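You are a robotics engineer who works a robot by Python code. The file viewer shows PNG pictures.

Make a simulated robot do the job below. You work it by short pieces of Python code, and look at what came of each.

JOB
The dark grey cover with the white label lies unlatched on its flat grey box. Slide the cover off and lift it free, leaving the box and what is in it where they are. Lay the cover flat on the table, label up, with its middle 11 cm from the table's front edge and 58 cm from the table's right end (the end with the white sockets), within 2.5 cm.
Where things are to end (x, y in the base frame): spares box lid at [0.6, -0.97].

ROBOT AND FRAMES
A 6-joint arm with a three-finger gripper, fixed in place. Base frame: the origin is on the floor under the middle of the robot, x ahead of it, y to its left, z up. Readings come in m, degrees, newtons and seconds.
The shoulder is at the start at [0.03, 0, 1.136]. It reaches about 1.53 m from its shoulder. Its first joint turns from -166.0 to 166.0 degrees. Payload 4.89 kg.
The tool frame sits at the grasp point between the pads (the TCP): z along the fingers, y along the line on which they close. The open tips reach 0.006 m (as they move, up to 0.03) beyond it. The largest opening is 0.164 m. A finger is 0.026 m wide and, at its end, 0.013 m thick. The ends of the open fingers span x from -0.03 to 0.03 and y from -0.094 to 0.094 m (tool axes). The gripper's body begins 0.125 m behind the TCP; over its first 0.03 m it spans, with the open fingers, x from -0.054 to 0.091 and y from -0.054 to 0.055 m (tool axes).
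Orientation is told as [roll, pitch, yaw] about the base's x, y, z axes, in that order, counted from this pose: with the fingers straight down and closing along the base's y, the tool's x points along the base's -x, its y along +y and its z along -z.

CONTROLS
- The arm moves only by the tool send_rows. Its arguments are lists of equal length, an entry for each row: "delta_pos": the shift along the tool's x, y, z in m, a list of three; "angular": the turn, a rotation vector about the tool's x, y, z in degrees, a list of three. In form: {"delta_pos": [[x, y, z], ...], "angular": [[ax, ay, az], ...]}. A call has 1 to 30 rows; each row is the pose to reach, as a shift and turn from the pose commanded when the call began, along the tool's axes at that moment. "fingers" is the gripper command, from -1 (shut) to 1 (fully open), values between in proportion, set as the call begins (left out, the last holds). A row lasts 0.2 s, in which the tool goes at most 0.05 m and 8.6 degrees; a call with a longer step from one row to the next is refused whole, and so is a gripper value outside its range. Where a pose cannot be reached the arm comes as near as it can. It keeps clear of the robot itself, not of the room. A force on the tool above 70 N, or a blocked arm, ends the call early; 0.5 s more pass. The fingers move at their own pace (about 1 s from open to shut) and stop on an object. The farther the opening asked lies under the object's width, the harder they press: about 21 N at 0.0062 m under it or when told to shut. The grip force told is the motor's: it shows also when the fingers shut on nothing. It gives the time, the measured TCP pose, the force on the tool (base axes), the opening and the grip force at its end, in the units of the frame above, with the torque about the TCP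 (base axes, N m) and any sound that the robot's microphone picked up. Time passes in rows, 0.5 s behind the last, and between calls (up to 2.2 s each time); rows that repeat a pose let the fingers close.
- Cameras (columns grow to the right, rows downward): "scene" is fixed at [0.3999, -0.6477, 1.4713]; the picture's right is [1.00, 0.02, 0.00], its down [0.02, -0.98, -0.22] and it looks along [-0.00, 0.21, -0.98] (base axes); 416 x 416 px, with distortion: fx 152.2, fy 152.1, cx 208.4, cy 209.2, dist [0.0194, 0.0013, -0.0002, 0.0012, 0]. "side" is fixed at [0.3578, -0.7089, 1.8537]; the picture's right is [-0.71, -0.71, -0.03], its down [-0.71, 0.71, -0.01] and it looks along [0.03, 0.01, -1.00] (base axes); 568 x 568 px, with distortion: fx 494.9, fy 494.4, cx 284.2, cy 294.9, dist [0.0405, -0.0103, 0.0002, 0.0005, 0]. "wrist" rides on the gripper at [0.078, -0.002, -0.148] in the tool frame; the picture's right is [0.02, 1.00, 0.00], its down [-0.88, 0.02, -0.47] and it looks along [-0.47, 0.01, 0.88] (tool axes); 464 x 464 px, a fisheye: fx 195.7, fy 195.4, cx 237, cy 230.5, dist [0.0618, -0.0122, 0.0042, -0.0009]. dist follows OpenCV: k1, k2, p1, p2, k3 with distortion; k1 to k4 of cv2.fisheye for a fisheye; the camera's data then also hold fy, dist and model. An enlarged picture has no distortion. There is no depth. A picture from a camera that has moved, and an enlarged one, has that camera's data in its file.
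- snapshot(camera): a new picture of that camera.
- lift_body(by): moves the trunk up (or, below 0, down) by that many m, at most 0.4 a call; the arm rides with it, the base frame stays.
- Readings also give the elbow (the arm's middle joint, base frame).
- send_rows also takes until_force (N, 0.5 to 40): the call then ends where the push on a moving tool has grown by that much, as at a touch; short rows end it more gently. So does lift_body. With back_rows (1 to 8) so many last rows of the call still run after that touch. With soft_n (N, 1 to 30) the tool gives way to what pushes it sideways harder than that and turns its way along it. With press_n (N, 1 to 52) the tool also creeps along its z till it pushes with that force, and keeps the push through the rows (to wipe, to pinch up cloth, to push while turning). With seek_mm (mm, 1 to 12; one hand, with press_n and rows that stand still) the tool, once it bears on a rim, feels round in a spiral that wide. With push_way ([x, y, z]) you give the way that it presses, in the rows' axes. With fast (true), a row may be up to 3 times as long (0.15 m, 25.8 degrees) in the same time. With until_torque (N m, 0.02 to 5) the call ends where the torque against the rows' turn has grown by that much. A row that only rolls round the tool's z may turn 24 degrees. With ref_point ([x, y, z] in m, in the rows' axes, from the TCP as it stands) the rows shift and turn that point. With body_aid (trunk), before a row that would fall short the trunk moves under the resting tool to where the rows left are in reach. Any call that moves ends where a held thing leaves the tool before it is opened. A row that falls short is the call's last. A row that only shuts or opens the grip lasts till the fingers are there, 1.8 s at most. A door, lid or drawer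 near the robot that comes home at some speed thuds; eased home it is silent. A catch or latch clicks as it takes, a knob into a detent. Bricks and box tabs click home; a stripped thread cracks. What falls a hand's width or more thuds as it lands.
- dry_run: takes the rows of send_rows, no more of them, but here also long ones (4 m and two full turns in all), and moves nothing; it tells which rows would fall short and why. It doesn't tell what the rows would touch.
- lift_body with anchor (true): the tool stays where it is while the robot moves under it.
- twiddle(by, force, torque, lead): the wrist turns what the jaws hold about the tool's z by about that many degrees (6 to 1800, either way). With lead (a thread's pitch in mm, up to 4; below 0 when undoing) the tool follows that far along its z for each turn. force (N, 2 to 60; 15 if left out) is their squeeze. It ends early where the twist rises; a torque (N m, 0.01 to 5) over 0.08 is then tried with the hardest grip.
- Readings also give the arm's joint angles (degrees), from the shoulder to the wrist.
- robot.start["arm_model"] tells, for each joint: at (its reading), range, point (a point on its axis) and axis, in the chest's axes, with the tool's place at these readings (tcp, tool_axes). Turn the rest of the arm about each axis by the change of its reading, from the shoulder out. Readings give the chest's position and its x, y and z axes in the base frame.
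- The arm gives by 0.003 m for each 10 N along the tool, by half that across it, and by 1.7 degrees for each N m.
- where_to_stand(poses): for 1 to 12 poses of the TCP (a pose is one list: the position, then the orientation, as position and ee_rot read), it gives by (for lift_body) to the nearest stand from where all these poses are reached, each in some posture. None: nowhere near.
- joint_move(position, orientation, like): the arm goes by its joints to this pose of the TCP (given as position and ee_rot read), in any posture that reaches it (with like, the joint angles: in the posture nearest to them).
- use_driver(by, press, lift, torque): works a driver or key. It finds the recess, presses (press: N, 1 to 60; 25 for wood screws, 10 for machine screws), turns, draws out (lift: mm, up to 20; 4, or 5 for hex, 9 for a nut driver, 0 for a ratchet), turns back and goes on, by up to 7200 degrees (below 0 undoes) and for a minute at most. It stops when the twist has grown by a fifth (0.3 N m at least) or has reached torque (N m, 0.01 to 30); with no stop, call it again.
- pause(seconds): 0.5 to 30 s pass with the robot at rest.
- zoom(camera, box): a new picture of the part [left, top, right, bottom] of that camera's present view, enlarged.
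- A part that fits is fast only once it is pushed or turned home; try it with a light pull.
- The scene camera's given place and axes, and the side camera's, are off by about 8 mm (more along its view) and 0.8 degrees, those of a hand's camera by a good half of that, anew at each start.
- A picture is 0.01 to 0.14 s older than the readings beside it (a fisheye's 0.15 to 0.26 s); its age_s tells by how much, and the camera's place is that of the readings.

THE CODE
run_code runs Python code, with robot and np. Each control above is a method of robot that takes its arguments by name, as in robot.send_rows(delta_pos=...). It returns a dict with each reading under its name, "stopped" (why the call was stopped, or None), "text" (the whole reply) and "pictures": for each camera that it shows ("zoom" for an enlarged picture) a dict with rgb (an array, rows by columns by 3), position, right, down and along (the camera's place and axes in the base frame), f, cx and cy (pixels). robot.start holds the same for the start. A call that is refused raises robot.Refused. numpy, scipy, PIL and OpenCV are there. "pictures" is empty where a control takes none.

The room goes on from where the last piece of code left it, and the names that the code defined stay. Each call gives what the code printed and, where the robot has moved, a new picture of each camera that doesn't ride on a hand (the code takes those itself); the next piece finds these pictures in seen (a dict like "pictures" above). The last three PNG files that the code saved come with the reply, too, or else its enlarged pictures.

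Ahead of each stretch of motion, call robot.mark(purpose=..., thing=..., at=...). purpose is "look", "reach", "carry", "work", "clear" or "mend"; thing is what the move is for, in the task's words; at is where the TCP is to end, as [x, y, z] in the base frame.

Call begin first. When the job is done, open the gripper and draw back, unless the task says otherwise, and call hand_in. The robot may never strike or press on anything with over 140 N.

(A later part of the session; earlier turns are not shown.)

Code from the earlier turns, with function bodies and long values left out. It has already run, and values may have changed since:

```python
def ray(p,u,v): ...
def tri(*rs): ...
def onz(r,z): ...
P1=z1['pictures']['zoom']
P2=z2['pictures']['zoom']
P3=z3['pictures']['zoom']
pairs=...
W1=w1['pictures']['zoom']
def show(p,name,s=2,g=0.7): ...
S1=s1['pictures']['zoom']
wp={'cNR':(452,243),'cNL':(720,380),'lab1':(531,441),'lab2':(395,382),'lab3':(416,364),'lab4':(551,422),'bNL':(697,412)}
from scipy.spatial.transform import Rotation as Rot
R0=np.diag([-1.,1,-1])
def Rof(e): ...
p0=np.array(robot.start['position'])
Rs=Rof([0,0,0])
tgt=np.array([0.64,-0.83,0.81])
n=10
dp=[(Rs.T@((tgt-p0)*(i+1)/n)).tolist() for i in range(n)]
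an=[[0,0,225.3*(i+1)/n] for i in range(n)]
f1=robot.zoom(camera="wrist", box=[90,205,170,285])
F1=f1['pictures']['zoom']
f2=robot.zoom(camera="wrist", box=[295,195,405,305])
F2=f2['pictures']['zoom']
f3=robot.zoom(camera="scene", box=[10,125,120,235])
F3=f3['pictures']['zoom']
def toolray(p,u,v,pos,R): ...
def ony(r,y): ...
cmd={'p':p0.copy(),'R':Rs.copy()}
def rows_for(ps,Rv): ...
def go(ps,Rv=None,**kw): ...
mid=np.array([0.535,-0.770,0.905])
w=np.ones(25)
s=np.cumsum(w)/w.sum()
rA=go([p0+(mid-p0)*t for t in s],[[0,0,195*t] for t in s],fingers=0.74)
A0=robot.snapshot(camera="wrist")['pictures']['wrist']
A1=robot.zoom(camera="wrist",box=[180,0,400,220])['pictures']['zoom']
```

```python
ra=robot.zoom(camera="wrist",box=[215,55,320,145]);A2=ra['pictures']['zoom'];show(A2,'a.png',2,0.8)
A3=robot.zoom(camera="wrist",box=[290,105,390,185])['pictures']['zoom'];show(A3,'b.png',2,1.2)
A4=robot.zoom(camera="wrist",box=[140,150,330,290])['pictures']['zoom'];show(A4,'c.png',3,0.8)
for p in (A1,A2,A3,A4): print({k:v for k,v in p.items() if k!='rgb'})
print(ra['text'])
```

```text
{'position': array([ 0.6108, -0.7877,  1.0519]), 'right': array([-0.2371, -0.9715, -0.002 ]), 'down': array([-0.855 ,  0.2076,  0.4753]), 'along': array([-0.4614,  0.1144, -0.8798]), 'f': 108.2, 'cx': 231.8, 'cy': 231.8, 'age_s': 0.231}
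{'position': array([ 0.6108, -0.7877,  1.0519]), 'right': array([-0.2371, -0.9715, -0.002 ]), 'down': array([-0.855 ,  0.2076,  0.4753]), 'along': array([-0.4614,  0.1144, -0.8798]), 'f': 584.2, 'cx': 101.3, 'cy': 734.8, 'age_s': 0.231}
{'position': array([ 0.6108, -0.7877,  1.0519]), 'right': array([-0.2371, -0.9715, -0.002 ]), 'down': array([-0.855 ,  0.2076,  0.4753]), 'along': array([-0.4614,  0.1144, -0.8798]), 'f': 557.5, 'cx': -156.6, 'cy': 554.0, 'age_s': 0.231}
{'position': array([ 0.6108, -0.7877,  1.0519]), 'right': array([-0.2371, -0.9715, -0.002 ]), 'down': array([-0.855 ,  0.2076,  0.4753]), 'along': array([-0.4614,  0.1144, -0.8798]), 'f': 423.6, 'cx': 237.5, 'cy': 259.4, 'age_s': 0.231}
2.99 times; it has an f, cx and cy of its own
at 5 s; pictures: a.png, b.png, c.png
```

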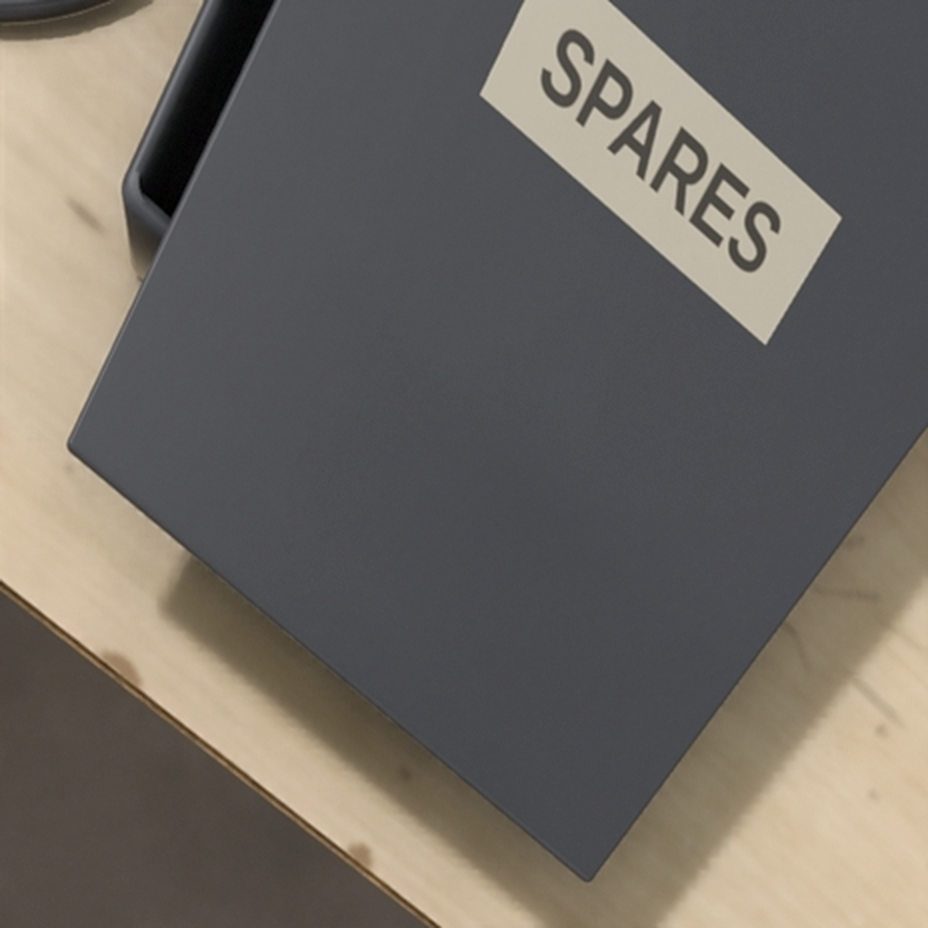

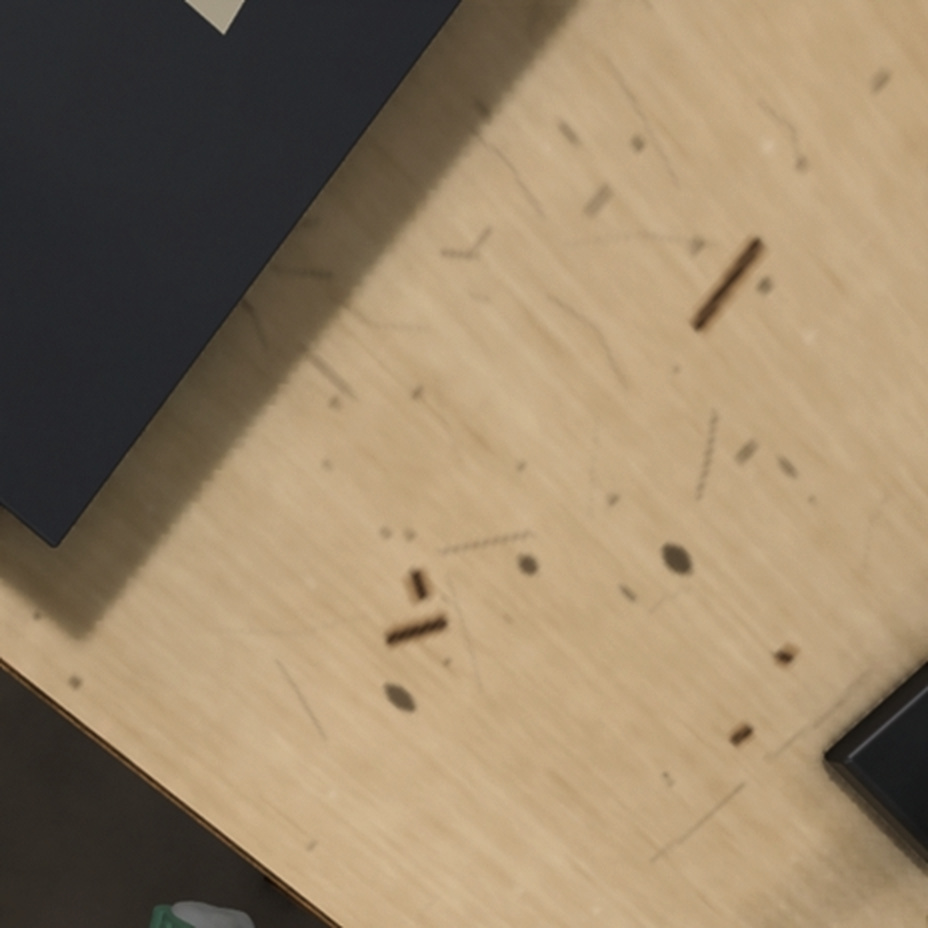

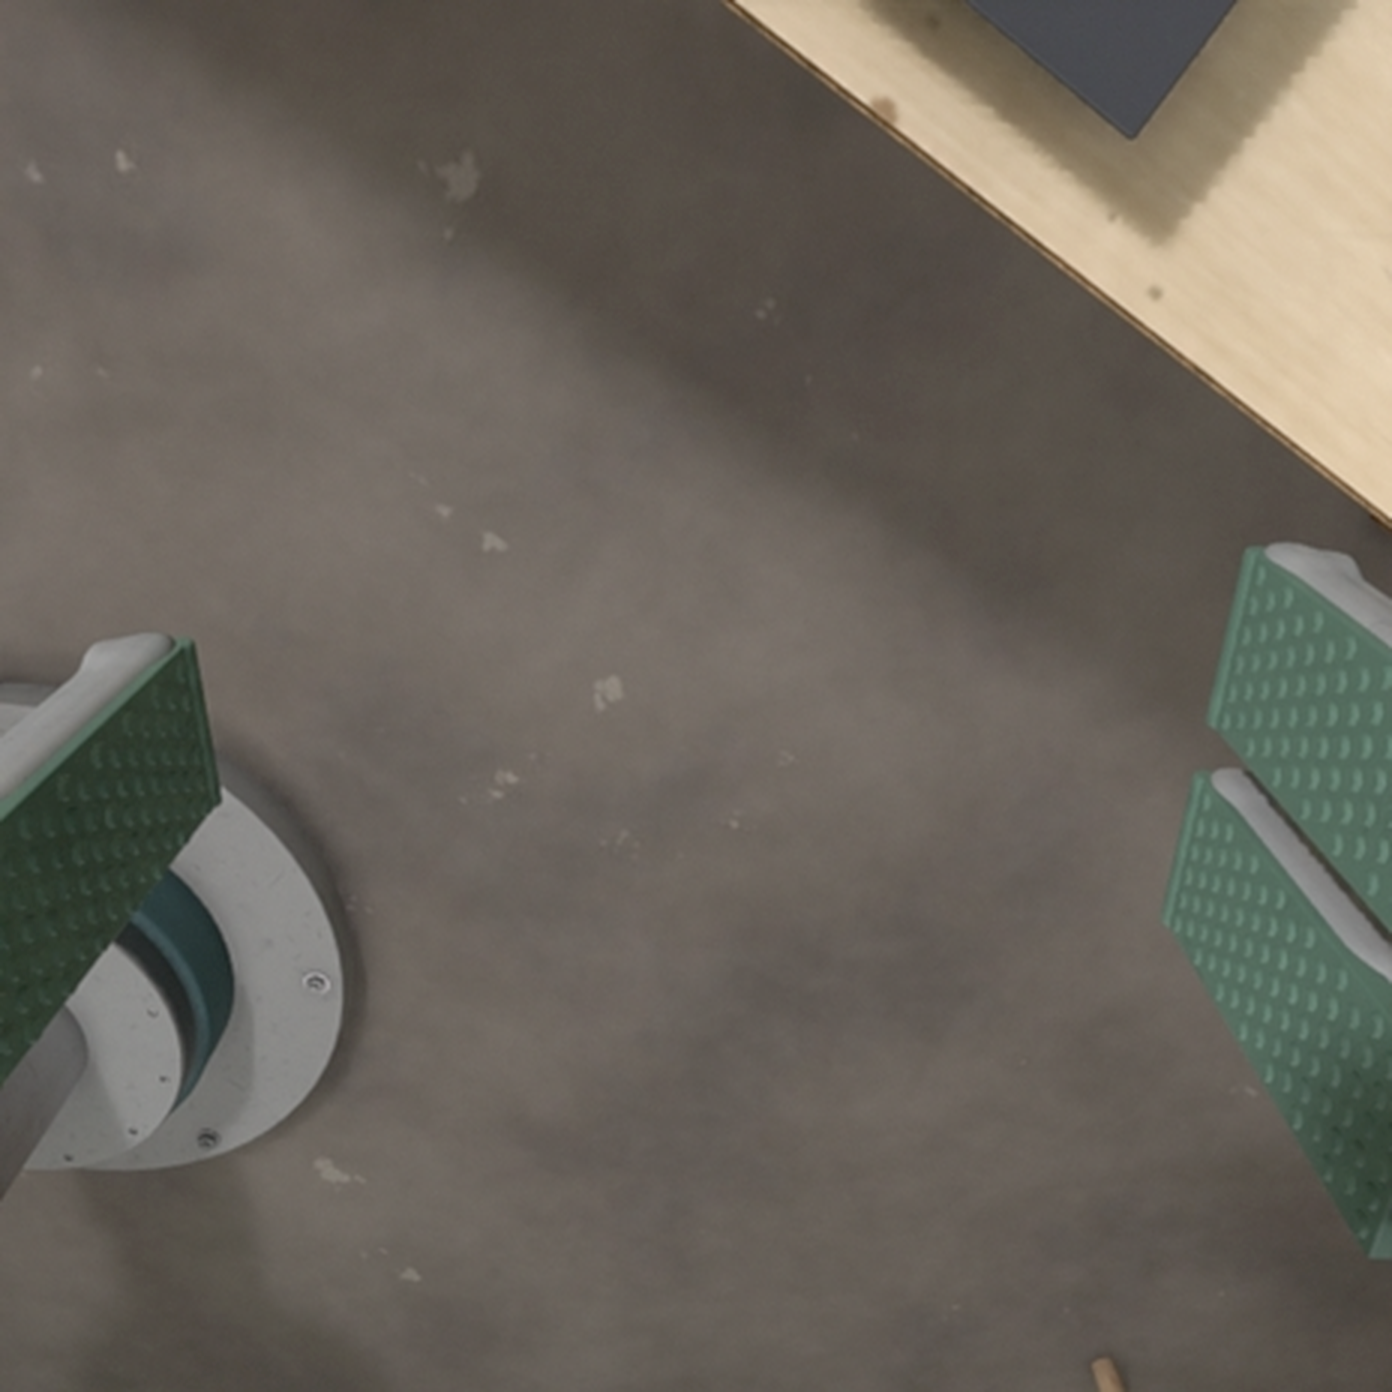

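```python
U=np.array([1,-1,0])/2**.5;V=np.array([1,1,0])/2**.5
def uvz(x): return np.array([x@U,x@V,x[2]])
def xyz(u,v,z): return U*u+V*v+np.array([0,0,z])
ap={'cNL':(66,444),'cNR':(590,880),'lab4':(480,94),'lab3':(766,346),'lab2':(842,217),'bNL':(120,192)}
for k,(u,v) in ap.items():
    x,e=tri(ray(A2,u/2,v/2),ray(W1,wp[k][0]/2,wp[k][1]/2));print(k,x,uvz(x),e[0])
for k,a,b in (('spot',(82,214),(733,360)),('e1',(122,668),(735,264)),('e2',(360,855),(603,194))):
    x,e=tri(ray(A2,a[0]/2,a[1]/2),ray(W1,b[0]/2,b[1]/2));print(k,x,uvz(x),e[0])
pA=np.array(rA['position']);RA=Rof(rA['ee_rot'])
for n_,(u,v) in {'s tip +x':(192,641),'s tip -x':(222,800)}.items(): print(n_,ony(toolray(A4,u/3,v/3,pA,RA),-0.1429/2))
for n_,(u,v) in {'d1 tip +x':(1246,549),'d1 tip -x':(1207,722),'d2 tip +x':(1195,774),'d2 tip -x':(1162,920)}.items(): print(n_,ony(toolray(A4,u/3,v/3,pA,RA),0.1429/2))
print('corner',uvz(onz(ray(A1,759/2,562/2),0.765)),'target',uvz(np.array([0.6,-0.97,0])))
```

```text
cNL [ 0.6753 -0.7771  0.7906] [ 1.027  -0.0719  0.7906] 0.0015575341628716044
cNR [ 0.5856 -0.8603  0.7923] [ 1.0224 -0.1943  0.7923] 0.00021288308888478742
lab4 [ 0.6987 -0.8497  0.7954] [ 1.0949 -0.1067  0.7954] 0.0024042758035113395
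lab3 [ 0.6582 -0.8924  0.7963] [ 1.0964 -0.1656  0.7963] 0.00107882561748967
lab2 [ 0.6709 -0.9042  0.7963] [ 1.1137 -0.1649  0.7963] 0.0011038613180266493
bNL [ 0.7047 -0.7939  0.787 ] [ 1.0597 -0.0631  0.787 ] 0.002332436296758133
spot [ 0.7119 -0.7883  0.7619] [ 1.0608 -0.0541  0.7619] 0.001248518118922464
e1 [ 0.6457 -0.7768  0.7608] [ 1.0058 -0.0927  0.7608] 0.001628730726216798
e2 [ 0.5997 -0.8197  0.7622] [ 1.0037 -0.1556  0.7622] 0.00023669240171282654
s tip +x [ 0.01   -0.0714  0.0125]
s tip -x [-0.0148 -0.0714  0.0125]
d1 tip +x [0.0239 0.0714 0.018 ]
d1 tip -x [-0.0022  0.0714  0.018 ]
d2 tip +x [-0.0108  0.0714  0.0181]
d2 tip -x [-0.037   0.0714  0.0181]
corner [ 0.9717 -0.8226  0.765 ] target [ 1.1102 -0.2616  0.    ]
at 5 s; pictures: none, as the robot has not moved
```

```python
pre=xyz(1.038,-0.133,0.842)
w=np.array([.6,1,1,1,1,.8,.45]);s=np.cumsum(w)/w.sum()
st=cmd['p'].copy()
ctrl=np.array([pre[0],pre[1],0.88])*0.8+st*0.2
rB=go([(1-t)**2*st+2*t*(1-t)*ctrl+t*t*pre for t in s],[[0,0,30*(1-(1-t)**1.5)] for t in s])
B0=robot.snapshot(camera="wrist")['pictures']['wrist'];show(B0,'a.png',2,0.7)
B1=robot.zoom(camera="wrist",box=[140,100,330,290])['pictures']['zoom'];show(B1,'b.png',3,0.8)
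print({k:v for k,v in B1.items() if k!='rgb'})
```

```text
time: 7.3
position: [0.6378, -0.8275, 0.8415]
ee_rot: [0.1, -0.2, 135.0]
ft_force: [1.2, 0.1, 1.0]
wrist_torque: [-0.04, 0.03, 0.02]
opening: 0.1429
grasp_force: 0.1
joint angles: [53.7, 55.9, 0.0, 127.1, -0.1, 90.1, 171.3]
elbow: [0.3185, -0.3954, 1.4684]
joints allow a turn about the tool's z of: [0.0, -340.0]
trunk travel left (down, up): [-0.183, 0.207]
chest position: [-0.0003, -0.0002, 1.1359]
chest axes: [[1.0, 0.0, 0.0], [0.0, 1.0, 0.0], [0.0, 0.0, 1.0]]
{'position': array([ 0.6943, -0.8813,  0.9893]), 'right': array([-0.6924, -0.7215,  0.0013]), 'down': array([-0.6349,  0.61  ,  0.4742]), 'along': array([-0.3429,  0.3275, -0.8804]), 'f': 385.2, 'cx': 237.6, 'cy': 327.3, 'age_s': 0.219}
at 7 s; pictures: scene, side, a.png, b.png
```

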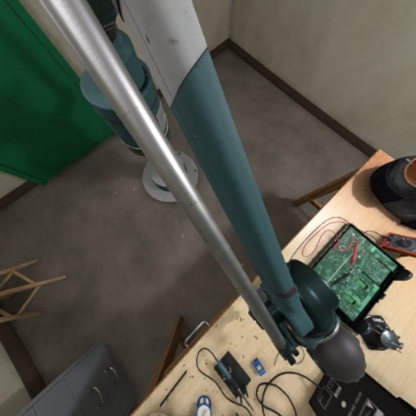

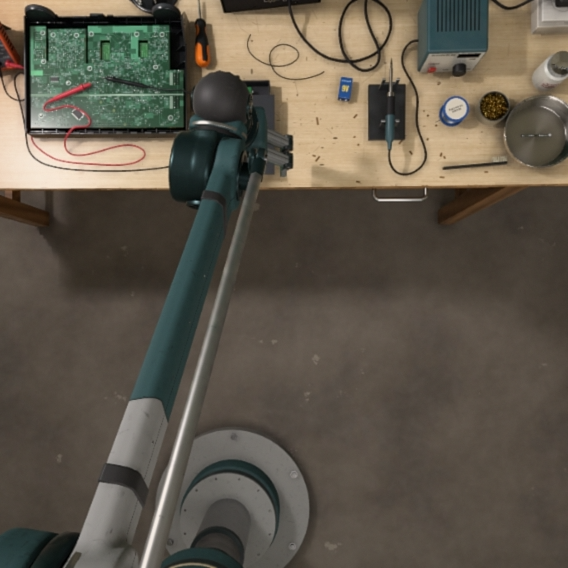

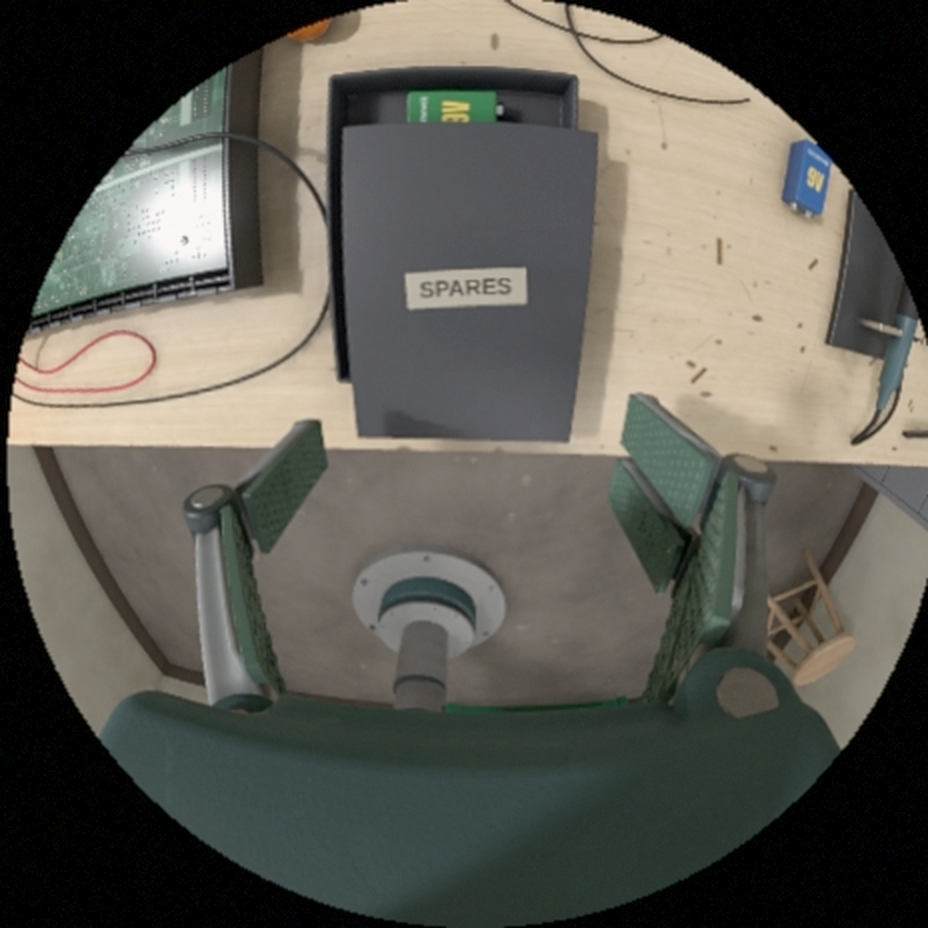

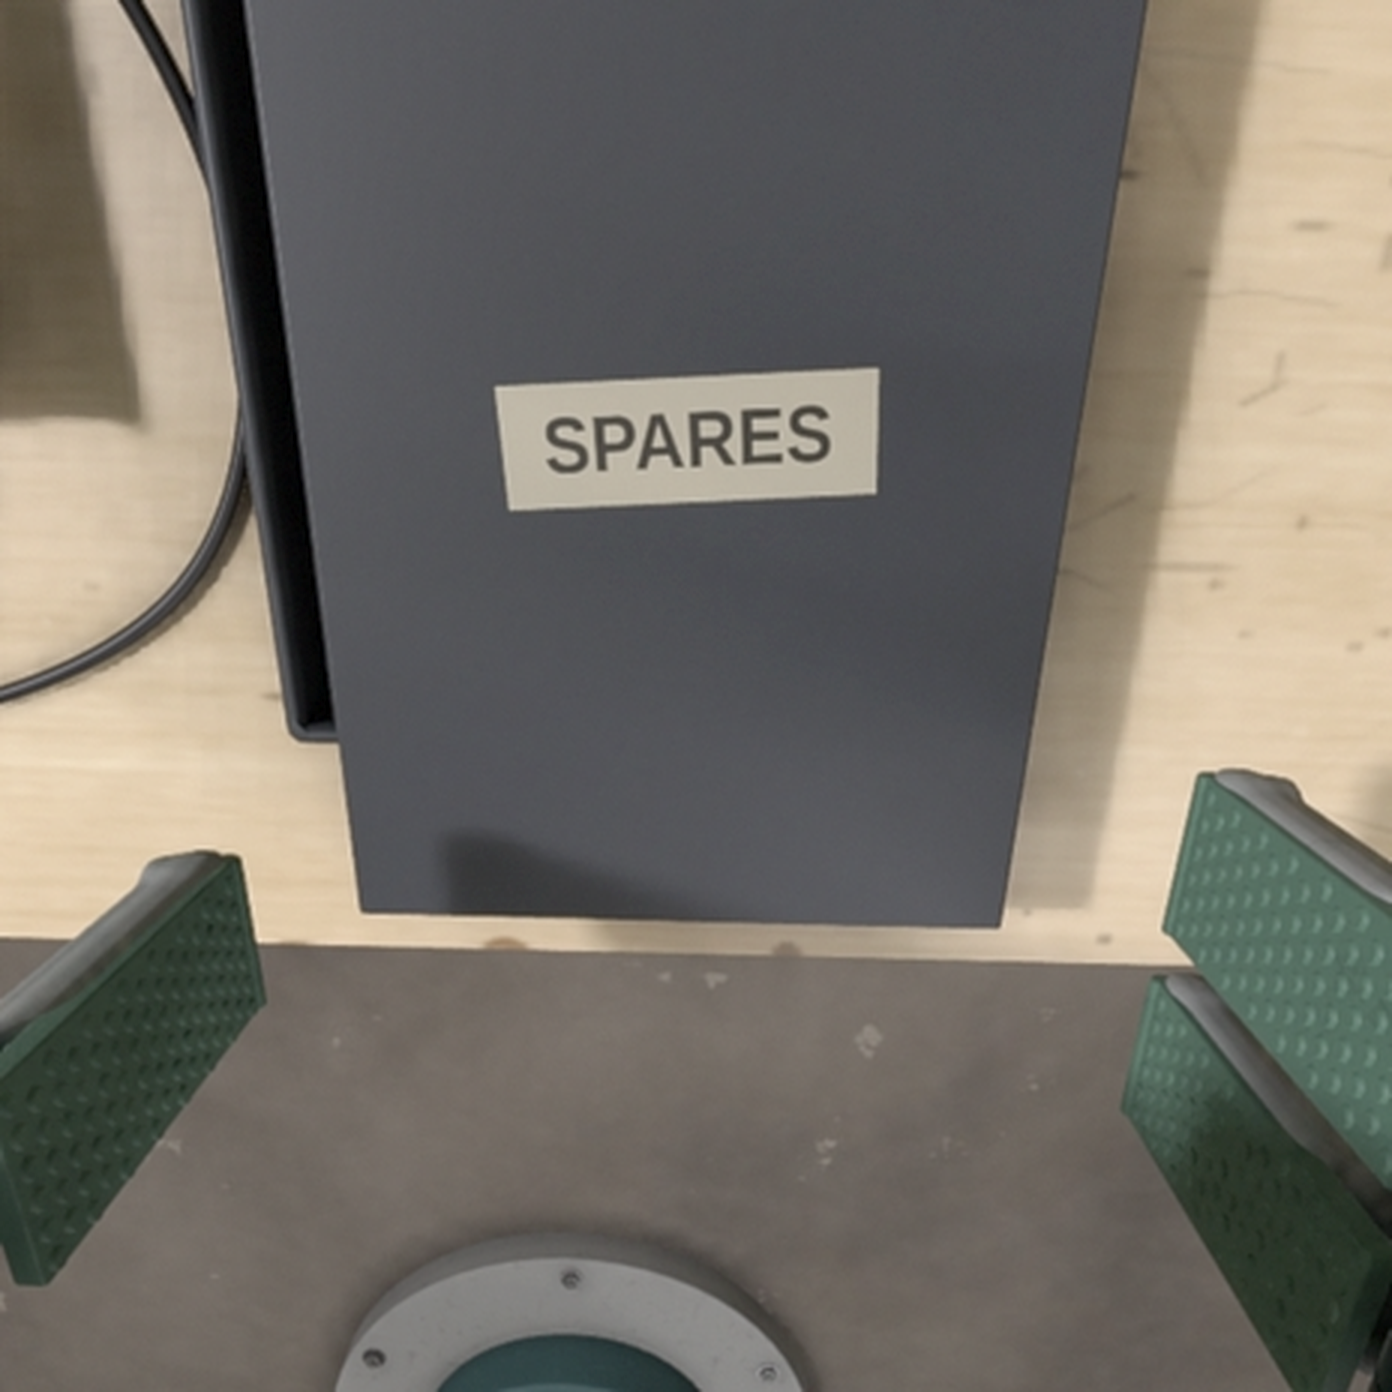

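```python
from scipy.optimize import least_squares
def camR(p):
    M=np.stack([p['right'],p['down'],p['along']],1);u,_,vt=np.linalg.svd(M);return u@vt
def nrm(p,u,v,s): return np.array([((u+0.5)/s-0.5-p['cx'])/p['f'],((v+0.5)/s-0.5-p['cy'])/p['f']])
pB=np.array(rB['position']);RB=Rof(rB['ee_rot'])
views={'W':(p0,Rs,W1),'A':(pA,RA,A2),'B':(pB,RB,B1)}
for k,(p,R,c) in views.items(): print(k,R.T@(c['position']-p),Rot.from_matrix(R.T@camR(c)).as_euler('xyz',degrees=True))
he_t=np.mean([R.T@(c['position']-p) for p,R,c in views.values()],0)
he_R=Rot.from_matrix([R.T@camR(c) for p,R,c in views.values()]).mean().as_matrix()
obs=[]
wp2=dict(wp);wp2.update(e1=(735,264),e2=(603,194),spot=(733,360),e3=(439,117));wp2.pop('bNL')
for k,x in wp2.items(): obs.append(('W',k,nrm(W1,*x,2),0.001))
ap2=dict(ap);ap2.update(cNL=(67,443),cNR=(590,878),spot=(82,214),e1=(122,668),e2=(360,855))
for k,x in ap2.items(): obs.append(('A',k,nrm(A2,*x,2),0.0015))
for k,x in dict(e3=(75,682),t1=(418,393),t2=(335,403),t3=(521,466)).items(): obs.append(('A',k,nrm(A3,*x,2),0.0015))
bp=dict(cNL=(360,912),cNR=(1001,928),lab1=(495,386),lab2=(879,367),lab3=(877,493),lab4=(509,511),bNL=(291,741),e1=(505,946),e2=(787,950),e3=(1104,939),spot=(268,695),t1=(1302,522),t2=(1216,584),t3=(1354,646))
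for k,x in bp.items(): obs.append(('B',k,nrm(B1,*x,3),0.0012 if k!='spot' else 0.004))
for k in ('cFL','cFR','cNR','cNL','lab1','lab2','lab3','lab4'):
    obs.append(('side',k,nrm(P1,*pairs[k][0],1),0.0004));obs.append(('scene',k,nrm(P2,*pairs[k][1],1),0.0012))
obs.append(('side','bNL',nrm(S1,152,424,1.5),0.0004))
names=sorted({o[1] for o in obs})
tipobs=[((0.013,-1),0,nrm(F1,706,159,2)),((-0.013,-1),0,nrm(F1,752,380,2)),((0.03,1),0,nrm(F2,216,133,2)),((0.004,1),0,nrm(F2,176,287,2)),((-0.004,1),0,nrm(F2,162,332,2)),((-0.03,1),0,nrm(F2,128,460,2)),
((0.013,-1),1,nrm(B1,240,856,3)),((-0.013,-1),1,nrm(B1,267,1002,3)),((0.03,1),1,nrm(B1,1199,774,3)),((0.004,1),1,nrm(B1,1163,930,3)),((-0.004,1),1,nrm(B1,1152,977,3)),((-0.03,1),1,nrm(B1,1122,1110,3))]
def unpack(x):
    d={'he':x[:6]};i=6
    for k in list(views)+['side','scene']: d[k]=x[i:i+6];i+=6
    d['zc'],d['zt'],d['reach']=x[i:i+3];i+=3
    d['pts']={}
    for n in names:
        z=d['zc'] if n[0] in 'cl' else d['zc']-0.0045 if n[0]=='b' else d['zt']
        d['pts'][n]=np.array([x[i],x[i+1],z]);i+=2
    return d
def cam(d,k):
    if k in views:
        p,R,_=views[k];R=R@Rot.from_rotvec(d[k][3:]).as_matrix();p=p+d[k][:3]
        return p+R@(he_t+d['he'][:3]),R@he_R@Rot.from_rotvec(d['he'][3:]).as_matrix()
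    c=P1 if k=='side' else P2
    return c['position']+d[k][:3],camR(c)@Rot.from_rotvec(d[k][3:]).as_matrix()
def res(x,tw=0.004):
    d=unpack(x);r=[d['he'][:3]/0.003,d['he'][3:]/0.006]
    for k in views: r+=[d[k][:3]/0.0006,d[k][3:]/0.002]
    for k in ('side','scene'): r+=[d[k][:3]/0.007,d[k][3:]/0.01]
    C={k:cam(d,k) for k in list(views)+['side','scene']}
    for k,n,m,sg in obs:
        q=C[k][1].T@(d['pts'][n]-C[k][0]);r.append((q[:2]/q[2]-m)/sg)
    Rh=he_R@Rot.from_rotvec(d['he'][3:]).as_matrix();th=he_t+d['he'][:3]
    for (tx,sy),j,m in tipobs:
        q=Rh.T@(np.array([tx,sy*(0.1637,0.1429)[j]/2,(0.006,d['reach'])[j]])-th);r.append((q[:2]/q[2]-m)/tw)
    return np.concatenate(r)
for tw in (0.004,0.1):
    x0=np.r_[np.zeros(36),0.793,0.762,0.015,np.tile([0.65,-0.85],len(names))]
    sol=least_squares(res,x0,x_scale=0.001,kwargs={'tw':tw});D=unpack(sol.x)
    print('cost',sol.cost,len(sol.fun),'he',D['he'],'zc,zt,reach',D['zc'],D['zt'],D['reach'])
    for n in names: print(n,uvz(D['pts'][n]))
    print(D['B'],uvz(pB),uvz(cmd['p']));print(sol.fun[-24:]*tw)
    if tw==0.004: D1=D
```

```text
W [ 0.0795 -0.0012 -0.149 ] [-28.2177  -0.0538  88.7683]
A [ 0.0768 -0.0019 -0.1485] [-28.2826  -0.0134  88.9126]
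B [ 0.0775 -0.0017 -0.1481] [-28.1042  -0.0231  88.8187]
cost 2181.5210797800873 168 he [ 0.0015  0.0004 -0.002   0.0089  0.0022 -0.0091] zc,zt,reach 0.7867887674519608 0.7586829255806051 0.014500532444847905
bNL [ 1.0588 -0.0572  0.7823]
cFL [ 1.195  -0.0686  0.7868]
cFR [ 1.1929 -0.1934  0.7868]
cNL [ 1.0259 -0.0671  0.7868]
cNR [ 1.0241 -0.1916  0.7868]
e1 [ 1.0048 -0.0891  0.7587]
e2 [ 1.0044 -0.1523  0.7587]
e3 [ 1.0083 -0.2234  0.7587]
lab1 [ 1.117  -0.0991  0.7868]
lab2 [ 1.1201 -0.16    0.7868]
lab3 [ 1.102  -0.1611  0.7868]
lab4 [ 1.0986 -0.1007  0.7868]
spot [ 1.0603 -0.0475  0.7587]
t1 [ 1.0956 -0.2459  0.7587]
t2 [ 1.0842 -0.2319  0.7587]
t3 [ 1.0831 -0.2647  0.7587]
[ 0.0022 -0.0028  0.0009 -0.0084  0.0071  0.0022] [ 1.0361 -0.1341  0.8415] [ 1.038 -0.133  0.842]
[ 0.0019 -0.0025  0.0022 -0.0032  0.003  -0.0012  0.0002  0.0014  0.002
  0.0005  0.0002  0.0033  0.0028 -0.0027  0.0015  0.0003  0.0014 -0.0015
  0.0004  0.0021  0.0008  0.0004 -0.0003  0.0019]
cost 2155.3591293938885 168 he [-0.0005 -0.0083 -0.0016  0.0107  0.0116 -0.022 ] zc,zt,reach 0.786244783552868 0.7585245054192642 0.017370956321487475
bNL [ 1.0546 -0.05    0.7817]
cFL [ 1.1911 -0.0594  0.7862]
cFR [ 1.1907 -0.1844  0.7862]
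cNL [ 1.0218 -0.0604  0.7862]
cNR [ 1.0218 -0.185   0.7862]
e1 [ 1.0011 -0.0829  0.7585]
e2 [ 1.0016 -0.146   0.7585]
e3 [ 1.0066 -0.217   0.7585]
lab1 [ 1.1134 -0.091   0.7862]
lab2 [ 1.1175 -0.1519  0.7862]
lab3 [ 1.0993 -0.1533  0.7862]
lab4 [ 1.095  -0.0929  0.7862]
spot [ 1.0558 -0.0404  0.7585]
t1 [ 1.0943 -0.2383  0.7585]
t2 [ 1.0826 -0.2245  0.7585]
t3 [ 1.082  -0.2573  0.7585]
[ 0.0011 -0.0019  0.0013 -0.0083  0.006   0.0028] [ 1.0361 -0.1341  0.8415] [ 1.038 -0.133  0.842]
[ 0.0412 -0.0157  0.0367 -0.0141  0.0514 -0.001   0.043   0.002   0.0432
  0.0011  0.0367  0.0043  0.0467 -0.0204  0.0402 -0.0166  0.0408 -0.0071
  0.0354 -0.0048  0.0347 -0.0067  0.0298 -0.0059]
at 7 s; pictures: none, as the robot has not moved
```

```python
def fit(tw=0.004,verbose=True):
    global names
    names=sorted({o[1] for o in obs})
    x0=np.r_[np.zeros(6+6*(len(views)+2)),0.793,0.762,0.015,np.tile([0.65,-0.85],len(names))]
    sol=least_squares(res,x0,x_scale=0.001,kwargs={'tw':tw})
    sol=least_squares(res,sol.x,x_scale=0.001,kwargs={'tw':tw},loss='cauchy',f_scale=2.5);D=unpack(sol.x)
    print('cost',sol.cost,'he',D['he'],'zc,zt,reach',D['zc'],D['zt'],D['reach'])
    i0=6+6*(len(views)+2)
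    for j,o in enumerate(obs):
        e=sol.fun[i0+2*j:i0+2*j+2]
        if np.abs(e).max()>2.5: print(' out',o[0],o[1],e)
    if verbose:
        for n in names: print(n,uvz(D['pts'][n]))
        for k in list(views)+['side','scene']: print(k,D[k])
    return D
D=fit()
```

```text
cost 96.12097416245736 he [ 0.0022 -0.0002 -0.0016  0.005   0.006  -0.0041] zc,zt,reach 0.7874411067779828 0.7576750673236157 0.014423773731792563
 out W spot [4.0602 1.3302]
 out A t3 [-59.5728   0.1003]
 out B spot [2.538  0.6606]
 out B t3 [  0.0066 -52.8796]
bNL [ 1.055  -0.0574  0.7829]
cFL [ 1.1911 -0.0673  0.7874]
cFR [ 1.1905 -0.1917  0.7874]
cNL [ 1.0222 -0.0676  0.7874]
cNR [ 1.022  -0.1915  0.7874]
e1 [ 1.0012 -0.0895  0.7577]
e2 [ 1.0015 -0.1527  0.7577]
e3 [ 1.0062 -0.2238  0.7577]
lab1 [ 1.1136 -0.099   0.7874]
lab2 [ 1.1178 -0.1589  0.7874]
lab3 [ 1.0997 -0.1602  0.7874]
lab4 [ 1.0955 -0.1003  0.7874]
spot [ 1.0559 -0.0473  0.7577]
t1 [ 1.0942 -0.2452  0.7577]
t2 [ 1.0827 -0.2314  0.7577]
t3 [ 1.0854 -0.2576  0.7577]
W [ 0.     -0.      0.0001 -0.0008 -0.0001  0.0002]
A [-0.0062  0.0044  0.0005  0.0004 -0.0001 -0.0357]
B [ 0.0003 -0.0004 -0.0005 -0.0001  0.0007  0.0005]
side [ 0.0033 -0.0015 -0.0118 -0.0052 -0.0008  0.0025]
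scene [ 0.0085 -0.0035 -0.0057 -0.0008 -0.0012 -0.0108]
at 7 s; pictures: none, as the robot has not moved
```

```python
obs=[o for o in obs if o[1] not in('t3','spot')]
D=fit()
B2=robot.zoom(camera="wrist",box=[140,100,330,290])['pictures']['zoom'];show(B2,'b.png',3,0.8)
print({k:v for k,v in B2.items() if k!='rgb'})
```

```text
cost 50.32718661898492 he [ 0.002   0.0006 -0.0018  0.0069  0.0023 -0.004 ] zc,zt,reach 0.7866303515951432 0.7567769992785536 0.014452089762704146
bNL [ 1.0573 -0.0594  0.7821]
cFL [ 1.1939 -0.0695  0.7866]
cFR [ 1.1933 -0.1943  0.7866]
cNL [ 1.0243 -0.0697  0.7866]
cNR [ 1.0242 -0.194   0.7866]
e1 [ 1.0032 -0.0916  0.7568]
e2 [ 1.0036 -0.1551  0.7568]
e3 [ 1.0084 -0.2262  0.7568]
lab1 [ 1.1161 -0.1013  0.7866]
lab2 [ 1.1203 -0.1614  0.7866]
lab3 [ 1.1021 -0.1627  0.7866]
lab4 [ 1.0979 -0.1025  0.7866]
t1 [ 1.0966 -0.2478  0.7568]
t2 [ 1.085  -0.234   0.7568]
W [ 0.     -0.0001  0.0001 -0.0005  0.0001  0.0012]
A [-0.0068  0.0009  0.0006  0.0007  0.     -0.0385]
B [ 0.0002 -0.0038 -0.0006 -0.0001  0.0005 -0.0001]
side [ 0.0028 -0.0022 -0.0088 -0.0043  0.0007  0.0033]
scene [ 0.0079 -0.0047 -0.0047 -0.0026 -0.0011 -0.0099]
{'position': array([ 0.6943, -0.8813,  0.9893]), 'right': array([-0.6924, -0.7215,  0.0013]), 'down': array([-0.6349,  0.61  ,  0.4742]), 'along': array([-0.3429,  0.3275, -0.8804]), 'f': 385.2, 'cx': 237.6, 'cy': 327.3, 'age_s': 0.219}
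at 7 s; pictures: b.png
```

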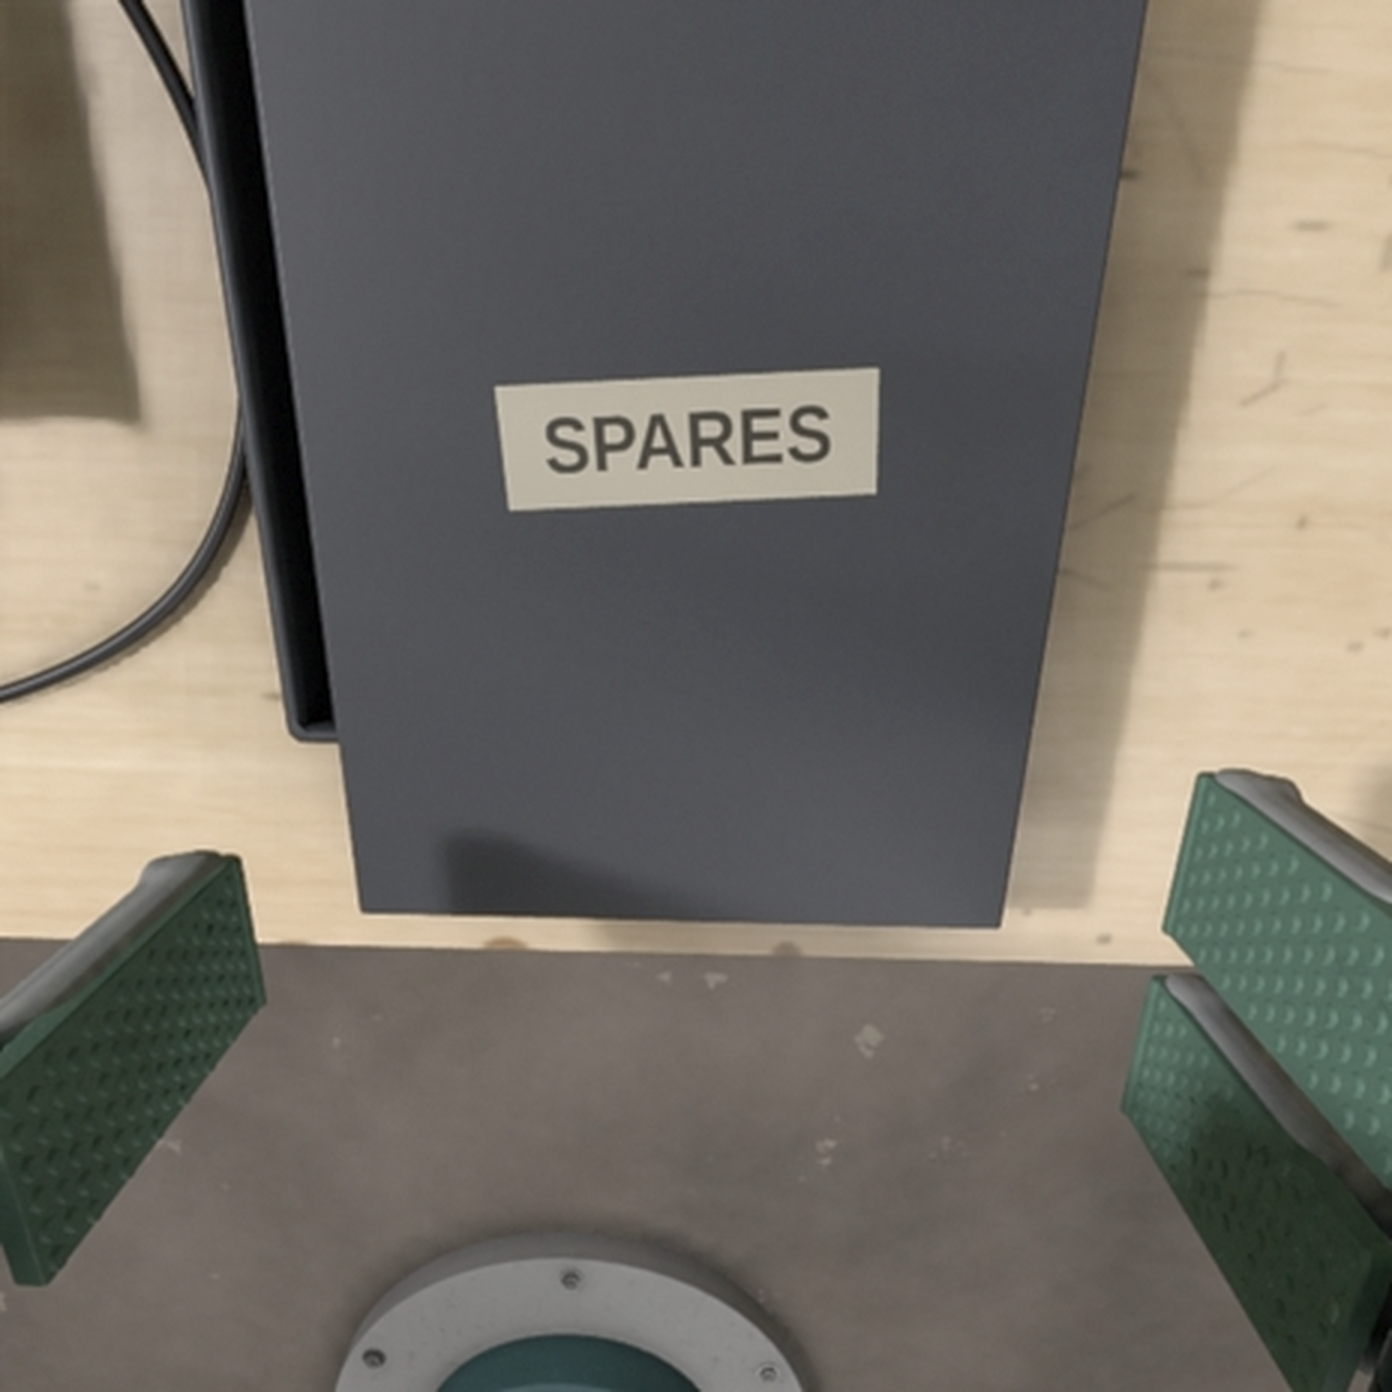

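```python
rC=robot.pause(seconds=0.5);print(rC['text'])
C1=robot.zoom(camera="wrist",box=[140,100,330,290])['pictures']['zoom'];show(C1,'b.png',3,0.8)
print({k:v for k,v in C1.items() if k!='rgb'})
import cv2
g0=cv2.cvtColor(B1['rgb'],cv2.COLOR_RGB2GRAY);g1=cv2.cvtColor(C1['rgb'],cv2.COLOR_RGB2GRAY)
ks=[k for k in bp if k not in('t3','spot')]
q0=np.float32([[(bp[k][0]+.5)/3-.5,(bp[k][1]+.5)/3-.5] for k in ks]).reshape(-1,1,2)
q1,stt,err=cv2.calcOpticalFlowPyrLK(g0,g1,q0,None,winSize=(11,11),maxLevel=2)
for k,a,b in zip(ks,q0,q1): print(k,a*3,(b-a)*3)
```

```text
time: 7.8
position: [0.6376, -0.8275, 0.8416]
ee_rot: [0.1, -0.1, 135.0]
ft_force: [-0.5, 0.1, -0.2]
mean force: [-0.38, -0.17, 0.03]
wrist_torque: [0.0, -0.01, 0.02]
opening: 0.1429
grasp_force: 0.1
joint angles: [53.7, 55.9, 0.0, 127.1, -0.1, 90.0, 171.3]
elbow: [0.322, -0.3962, 1.4688]
trunk travel left (down, up): [-0.183, 0.207]
chest position: [-0.0003, -0.0002, 1.1359]
chest axes: [[1.0, 0.0, 0.0], [0.0, 1.0, 0.0], [0.0, 0.0, 1.0]]
{'position': array([ 0.694 , -0.8811,  0.9895]), 'right': array([-0.6918, -0.722 ,  0.0015]), 'down': array([-0.6357,  0.61  ,  0.4732]), 'along': array([-0.3425,  0.3264, -0.881 ]), 'f': 385.2, 'cx': 237.6, 'cy': 327.3, 'age_s': 0.228}
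cNL [[359. 911.]] [[ 1.2829 -1.2614]]
cNR [[1000.  927.]] [[ 2.5986 -0.9981]]
lab1 [[494. 385.]] [[ 1.7934 -2.9337]]
lab2 [[878. 366.]] [[ 2.8848 -3.1896]]
lab3 [[876. 492.]] [[ 2.5791 -2.5188]]
lab4 [[508. 510.]] [[ 1.58   -2.3535]]
bNL [[290. 740.]] [[ 0.9169 -1.4216]]
e1 [[504. 945.]] [[ 1.423  -1.1031]]
e2 [[786. 949.]] [[ 1.8717 -1.2273]]
e3 [[1103.  938.]] [[ 2.6758 -1.4462]]
t1 [[1301.  521.]] [[ 3.404 -2.619]]
t2 [[1215.  583.]] [[ 3.1408 -2.2874]]
at 8 s; pictures: scene, side, b.png
```

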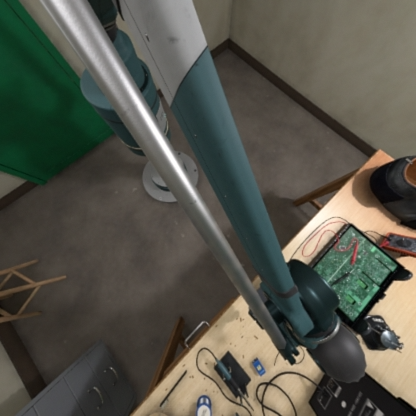

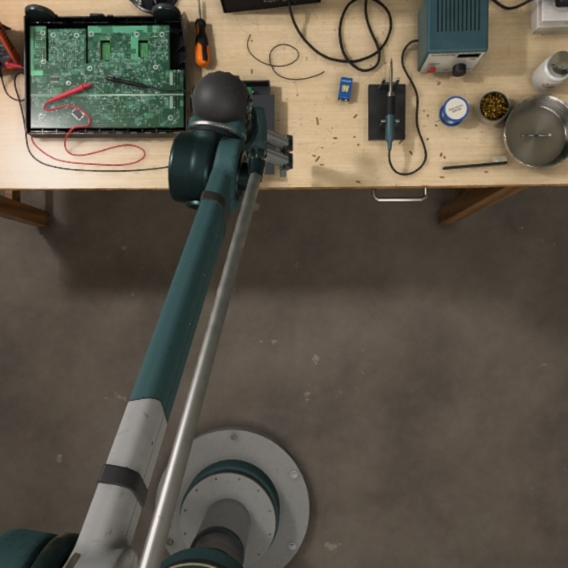

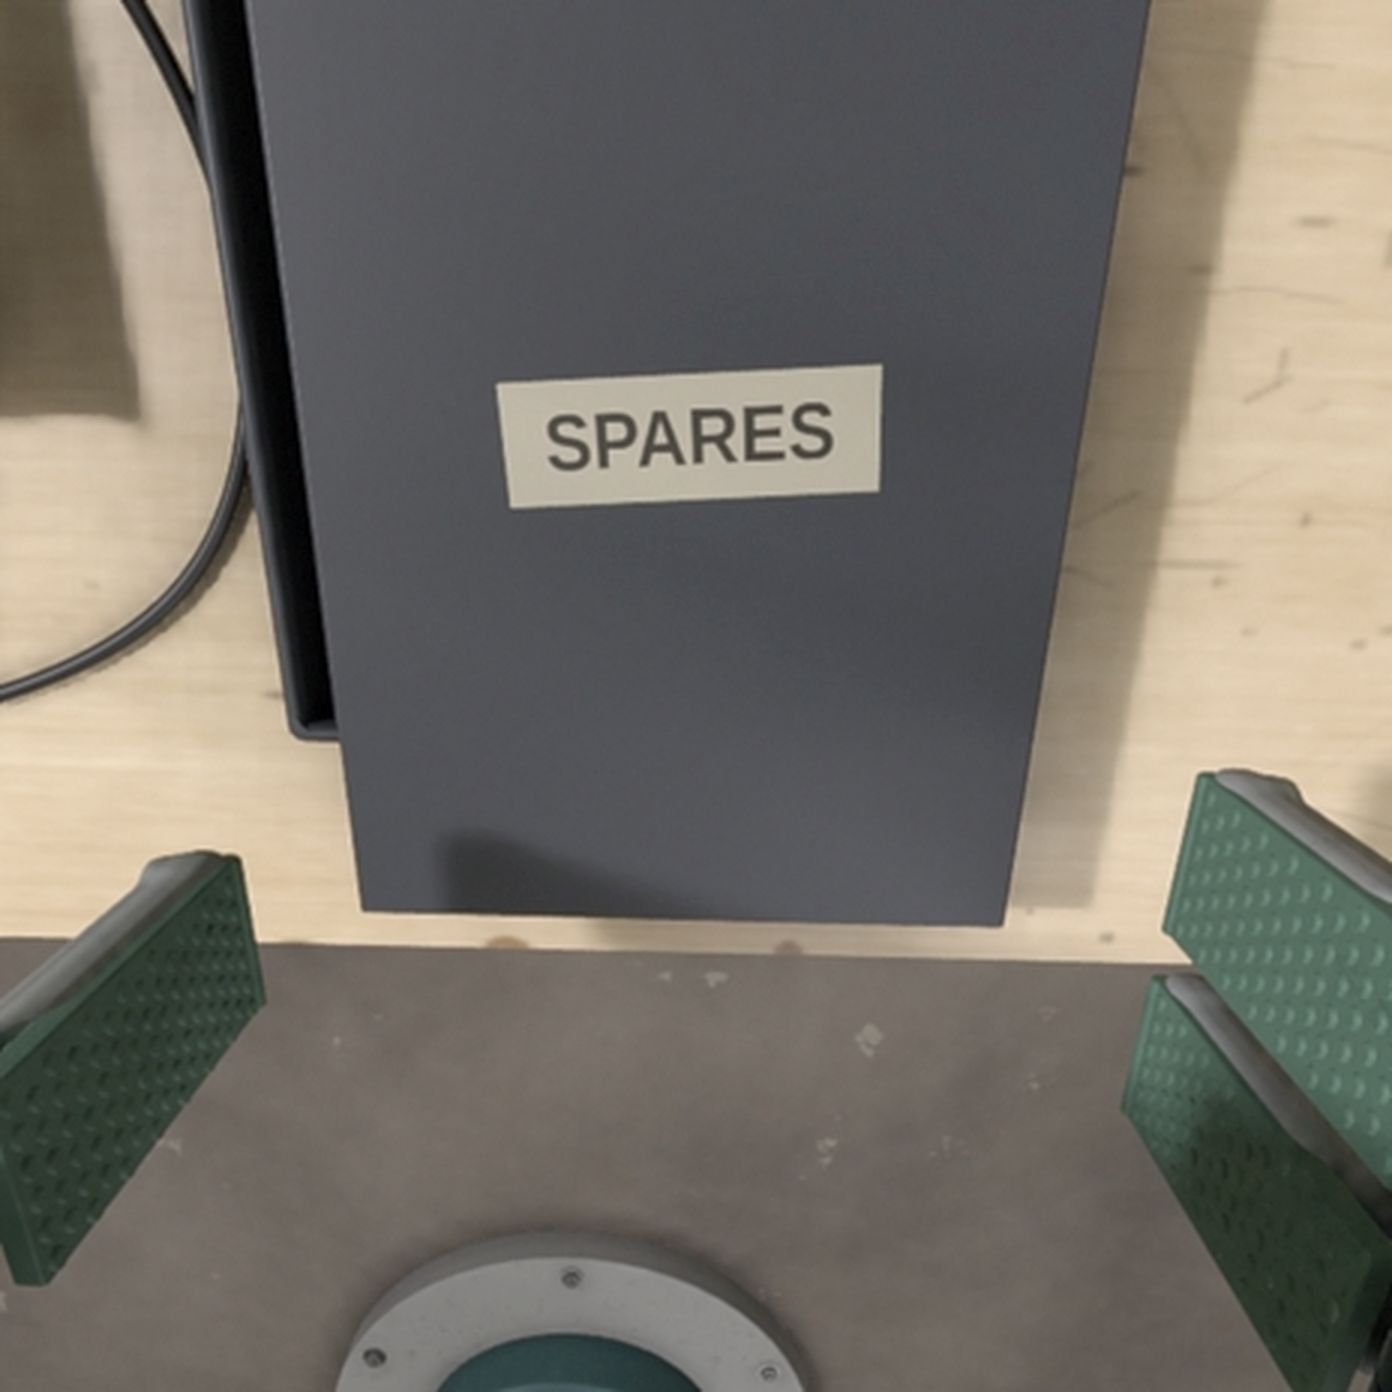

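```python
pC=np.array(rC['position']);RC=Rof(rC['ee_rot'])
views['B']=((pC+cmd['p'])/2,cmd['R'].copy(),C1)
views['A']=(pA+np.array([-0.0062,0.0034,0.002]),RA@Rot.from_rotvec([0,0,-0.037]).as_matrix(),A2)
obs=[o for o in obs if o[0]!='B']
for k,b in zip(ks,q1): obs.append(('B',k,nrm(C1,b[0][0],b[0][1],1),0.0012))
def res(x,tw=0.004):
    d=unpack(x);r=[d['he'][:3]/0.003,d['he'][3:]/0.006]
    for k in views: m=4 if k=='A' else 1; r+=[d[k][:3]/0.0008/m,d[k][3:]/0.002/m]
    for k in ('side','scene'): r+=[d[k][:3]/0.007,d[k][3:]/0.01]
    C={k:cam(d,k) for k in list(views)+['side','scene']}
    for k,n,m,sg in obs:
        q=C[k][1].T@(d['pts'][n]-C[k][0]);r.append((q[:2]/q[2]-m)/sg)
    Rh=he_R@Rot.from_rotvec(d['he'][3:]).as_matrix();th=he_t+d['he'][:3]
    for (tx,sy),j,m in tipobs:
        q=Rh.T@(np.array([tx,sy*(0.1637,0.1429)[j]/2,(0.006,d['reach'])[j]])-th);r.append((q[:2]/q[2]-m)/tw)
    return np.concatenate(r)
D=fit(0.003)
pb=views['B'][0]+D['B'][:3];Rb=views['B'][1]@Rot.from_rotvec(D['B'][3:]).as_matrix()
for n in ('cNL','cNR','cFL','cFR','bNL','e1'): print(n,Rb.T@(D['pts'][n]-pb))
# finger arc: reach = 0.03 - (L - sqrt(L^2-(w/2-y0)^2))
f=lambda x,w:0.03-(x[0]-np.sqrt(max(1e-9,x[0]**2-(w/2-x[1])**2)))
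so=least_squares(lambda x:[(f(x,0.1637)-0.006)*1e3,(f(x,0.1429)-D['reach'])*1e3],[0.08,0.025]);print(so.x,[f(so.x,w) for w in(0.135,0.13,0.124,0.121)])
```

```text
cost 18.743241284577888 he [ 0.0023 -0.     -0.0015  0.0044  0.0053 -0.0043] zc,zt,reach 0.7873366009292473 0.7573982314396326 0.014434508774555281
bNL [ 1.0554 -0.0565  0.7828]
cFL [ 1.1925 -0.0665  0.7873]
cFR [ 1.1919 -0.1916  0.7873]
cNL [ 1.0225 -0.0669  0.7873]
cNR [ 1.0225 -0.1915  0.7873]
e1 [ 1.0014 -0.089   0.7574]
e2 [ 1.0019 -0.1526  0.7574]
e3 [ 1.0067 -0.224   0.7574]
lab1 [ 1.1146 -0.0985  0.7873]
lab2 [ 1.1188 -0.1587  0.7873]
lab3 [ 1.1006 -0.1601  0.7873]
lab4 [ 1.0963 -0.0997  0.7873]
t1 [ 1.0952 -0.2455  0.7574]
t2 [ 1.0835 -0.2316  0.7574]
W [-0.0001  0.0001  0.     -0.0006  0.0005  0.0001]
A [-0.0001  0.0006  0.0005  0.0031  0.0016 -0.0014]
B [ 0.     -0.0001  0.     -0.0002 -0.0001  0.0002]
side [ 0.0021 -0.001  -0.0056 -0.0052 -0.0007  0.0016]
scene [ 0.0071 -0.0026 -0.0026 -0.0015 -0.0006 -0.0119]
cNL [-0.0146 -0.0668  0.0545]
cNR [-0.0145  0.0579  0.0545]
cFL [ 0.1554 -0.0672  0.0545]
cFR [0.1549 0.0579 0.0545]
bNL [ 0.0184 -0.0772  0.059 ]
e1 [-0.0357 -0.0447  0.0844]
[0.0877 0.0216] [np.float64(0.01701173058443195), np.float64(0.018492156627292075), np.float64(0.0201256103285382), np.float64(0.02088667483095419)]
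at 8 s; pictures: none, as the robot has not moved
```

```python
g=xyz(1.0392,-0.1286,0.8018)
robot.mark(purpose="reach",thing="dark grey cover with the white label",at=g.tolist())
st=cmd['p'].copy()
sz=[.12,.35,.6,.8,.93,.985,1];sx=[.3,.7,.95,1,1,1,1]
rD=go([st+(g-st)*np.array([a,a,b]) for a,b in zip(sx,sz)],fingers=0.64)
D1p=robot.zoom(camera="wrist",box=[140,100,330,290])['pictures']['zoom'];show(D1p,'b.png',3,0.7)
D2p=robot.zoom(camera="wrist",box=[140,185,200,245])['pictures']['zoom'];show(D2p,'a.png',2,0.6)
D3p=robot.zoom(camera="wrist",box=[275,190,340,255])['pictures']['zoom'];show(D3p,'c.png',2,0.6)
```

```text
time: 9.4
position: [0.6437, -0.825, 0.8019]
ee_rot: [0.1, -0.1, 135.0]
ft_force: [-0.2, 0.8, -0.3]
wrist_torque: [0.05, 0.02, -0.04]
opening: 0.1349
grasp_force: 0.0
joint angles: [53.4, 58.4, 0.0, 129.4, -0.1, 90.0, 171.6]
elbow: [0.3313, -0.405, 1.4479]
joints allow a turn about the tool's z of: [0.0, -340.0]
trunk travel left (down, up): [-0.183, 0.207]
chest position: [-0.0002, -0.0003, 1.1359]
chest axes: [[1.0, 0.0, 0.0], [0.0, 1.0, 0.0001], [0.0, -0.0001, 1.0]]
at 9 s; pictures: scene, side, b.png, a.png, c.png
```

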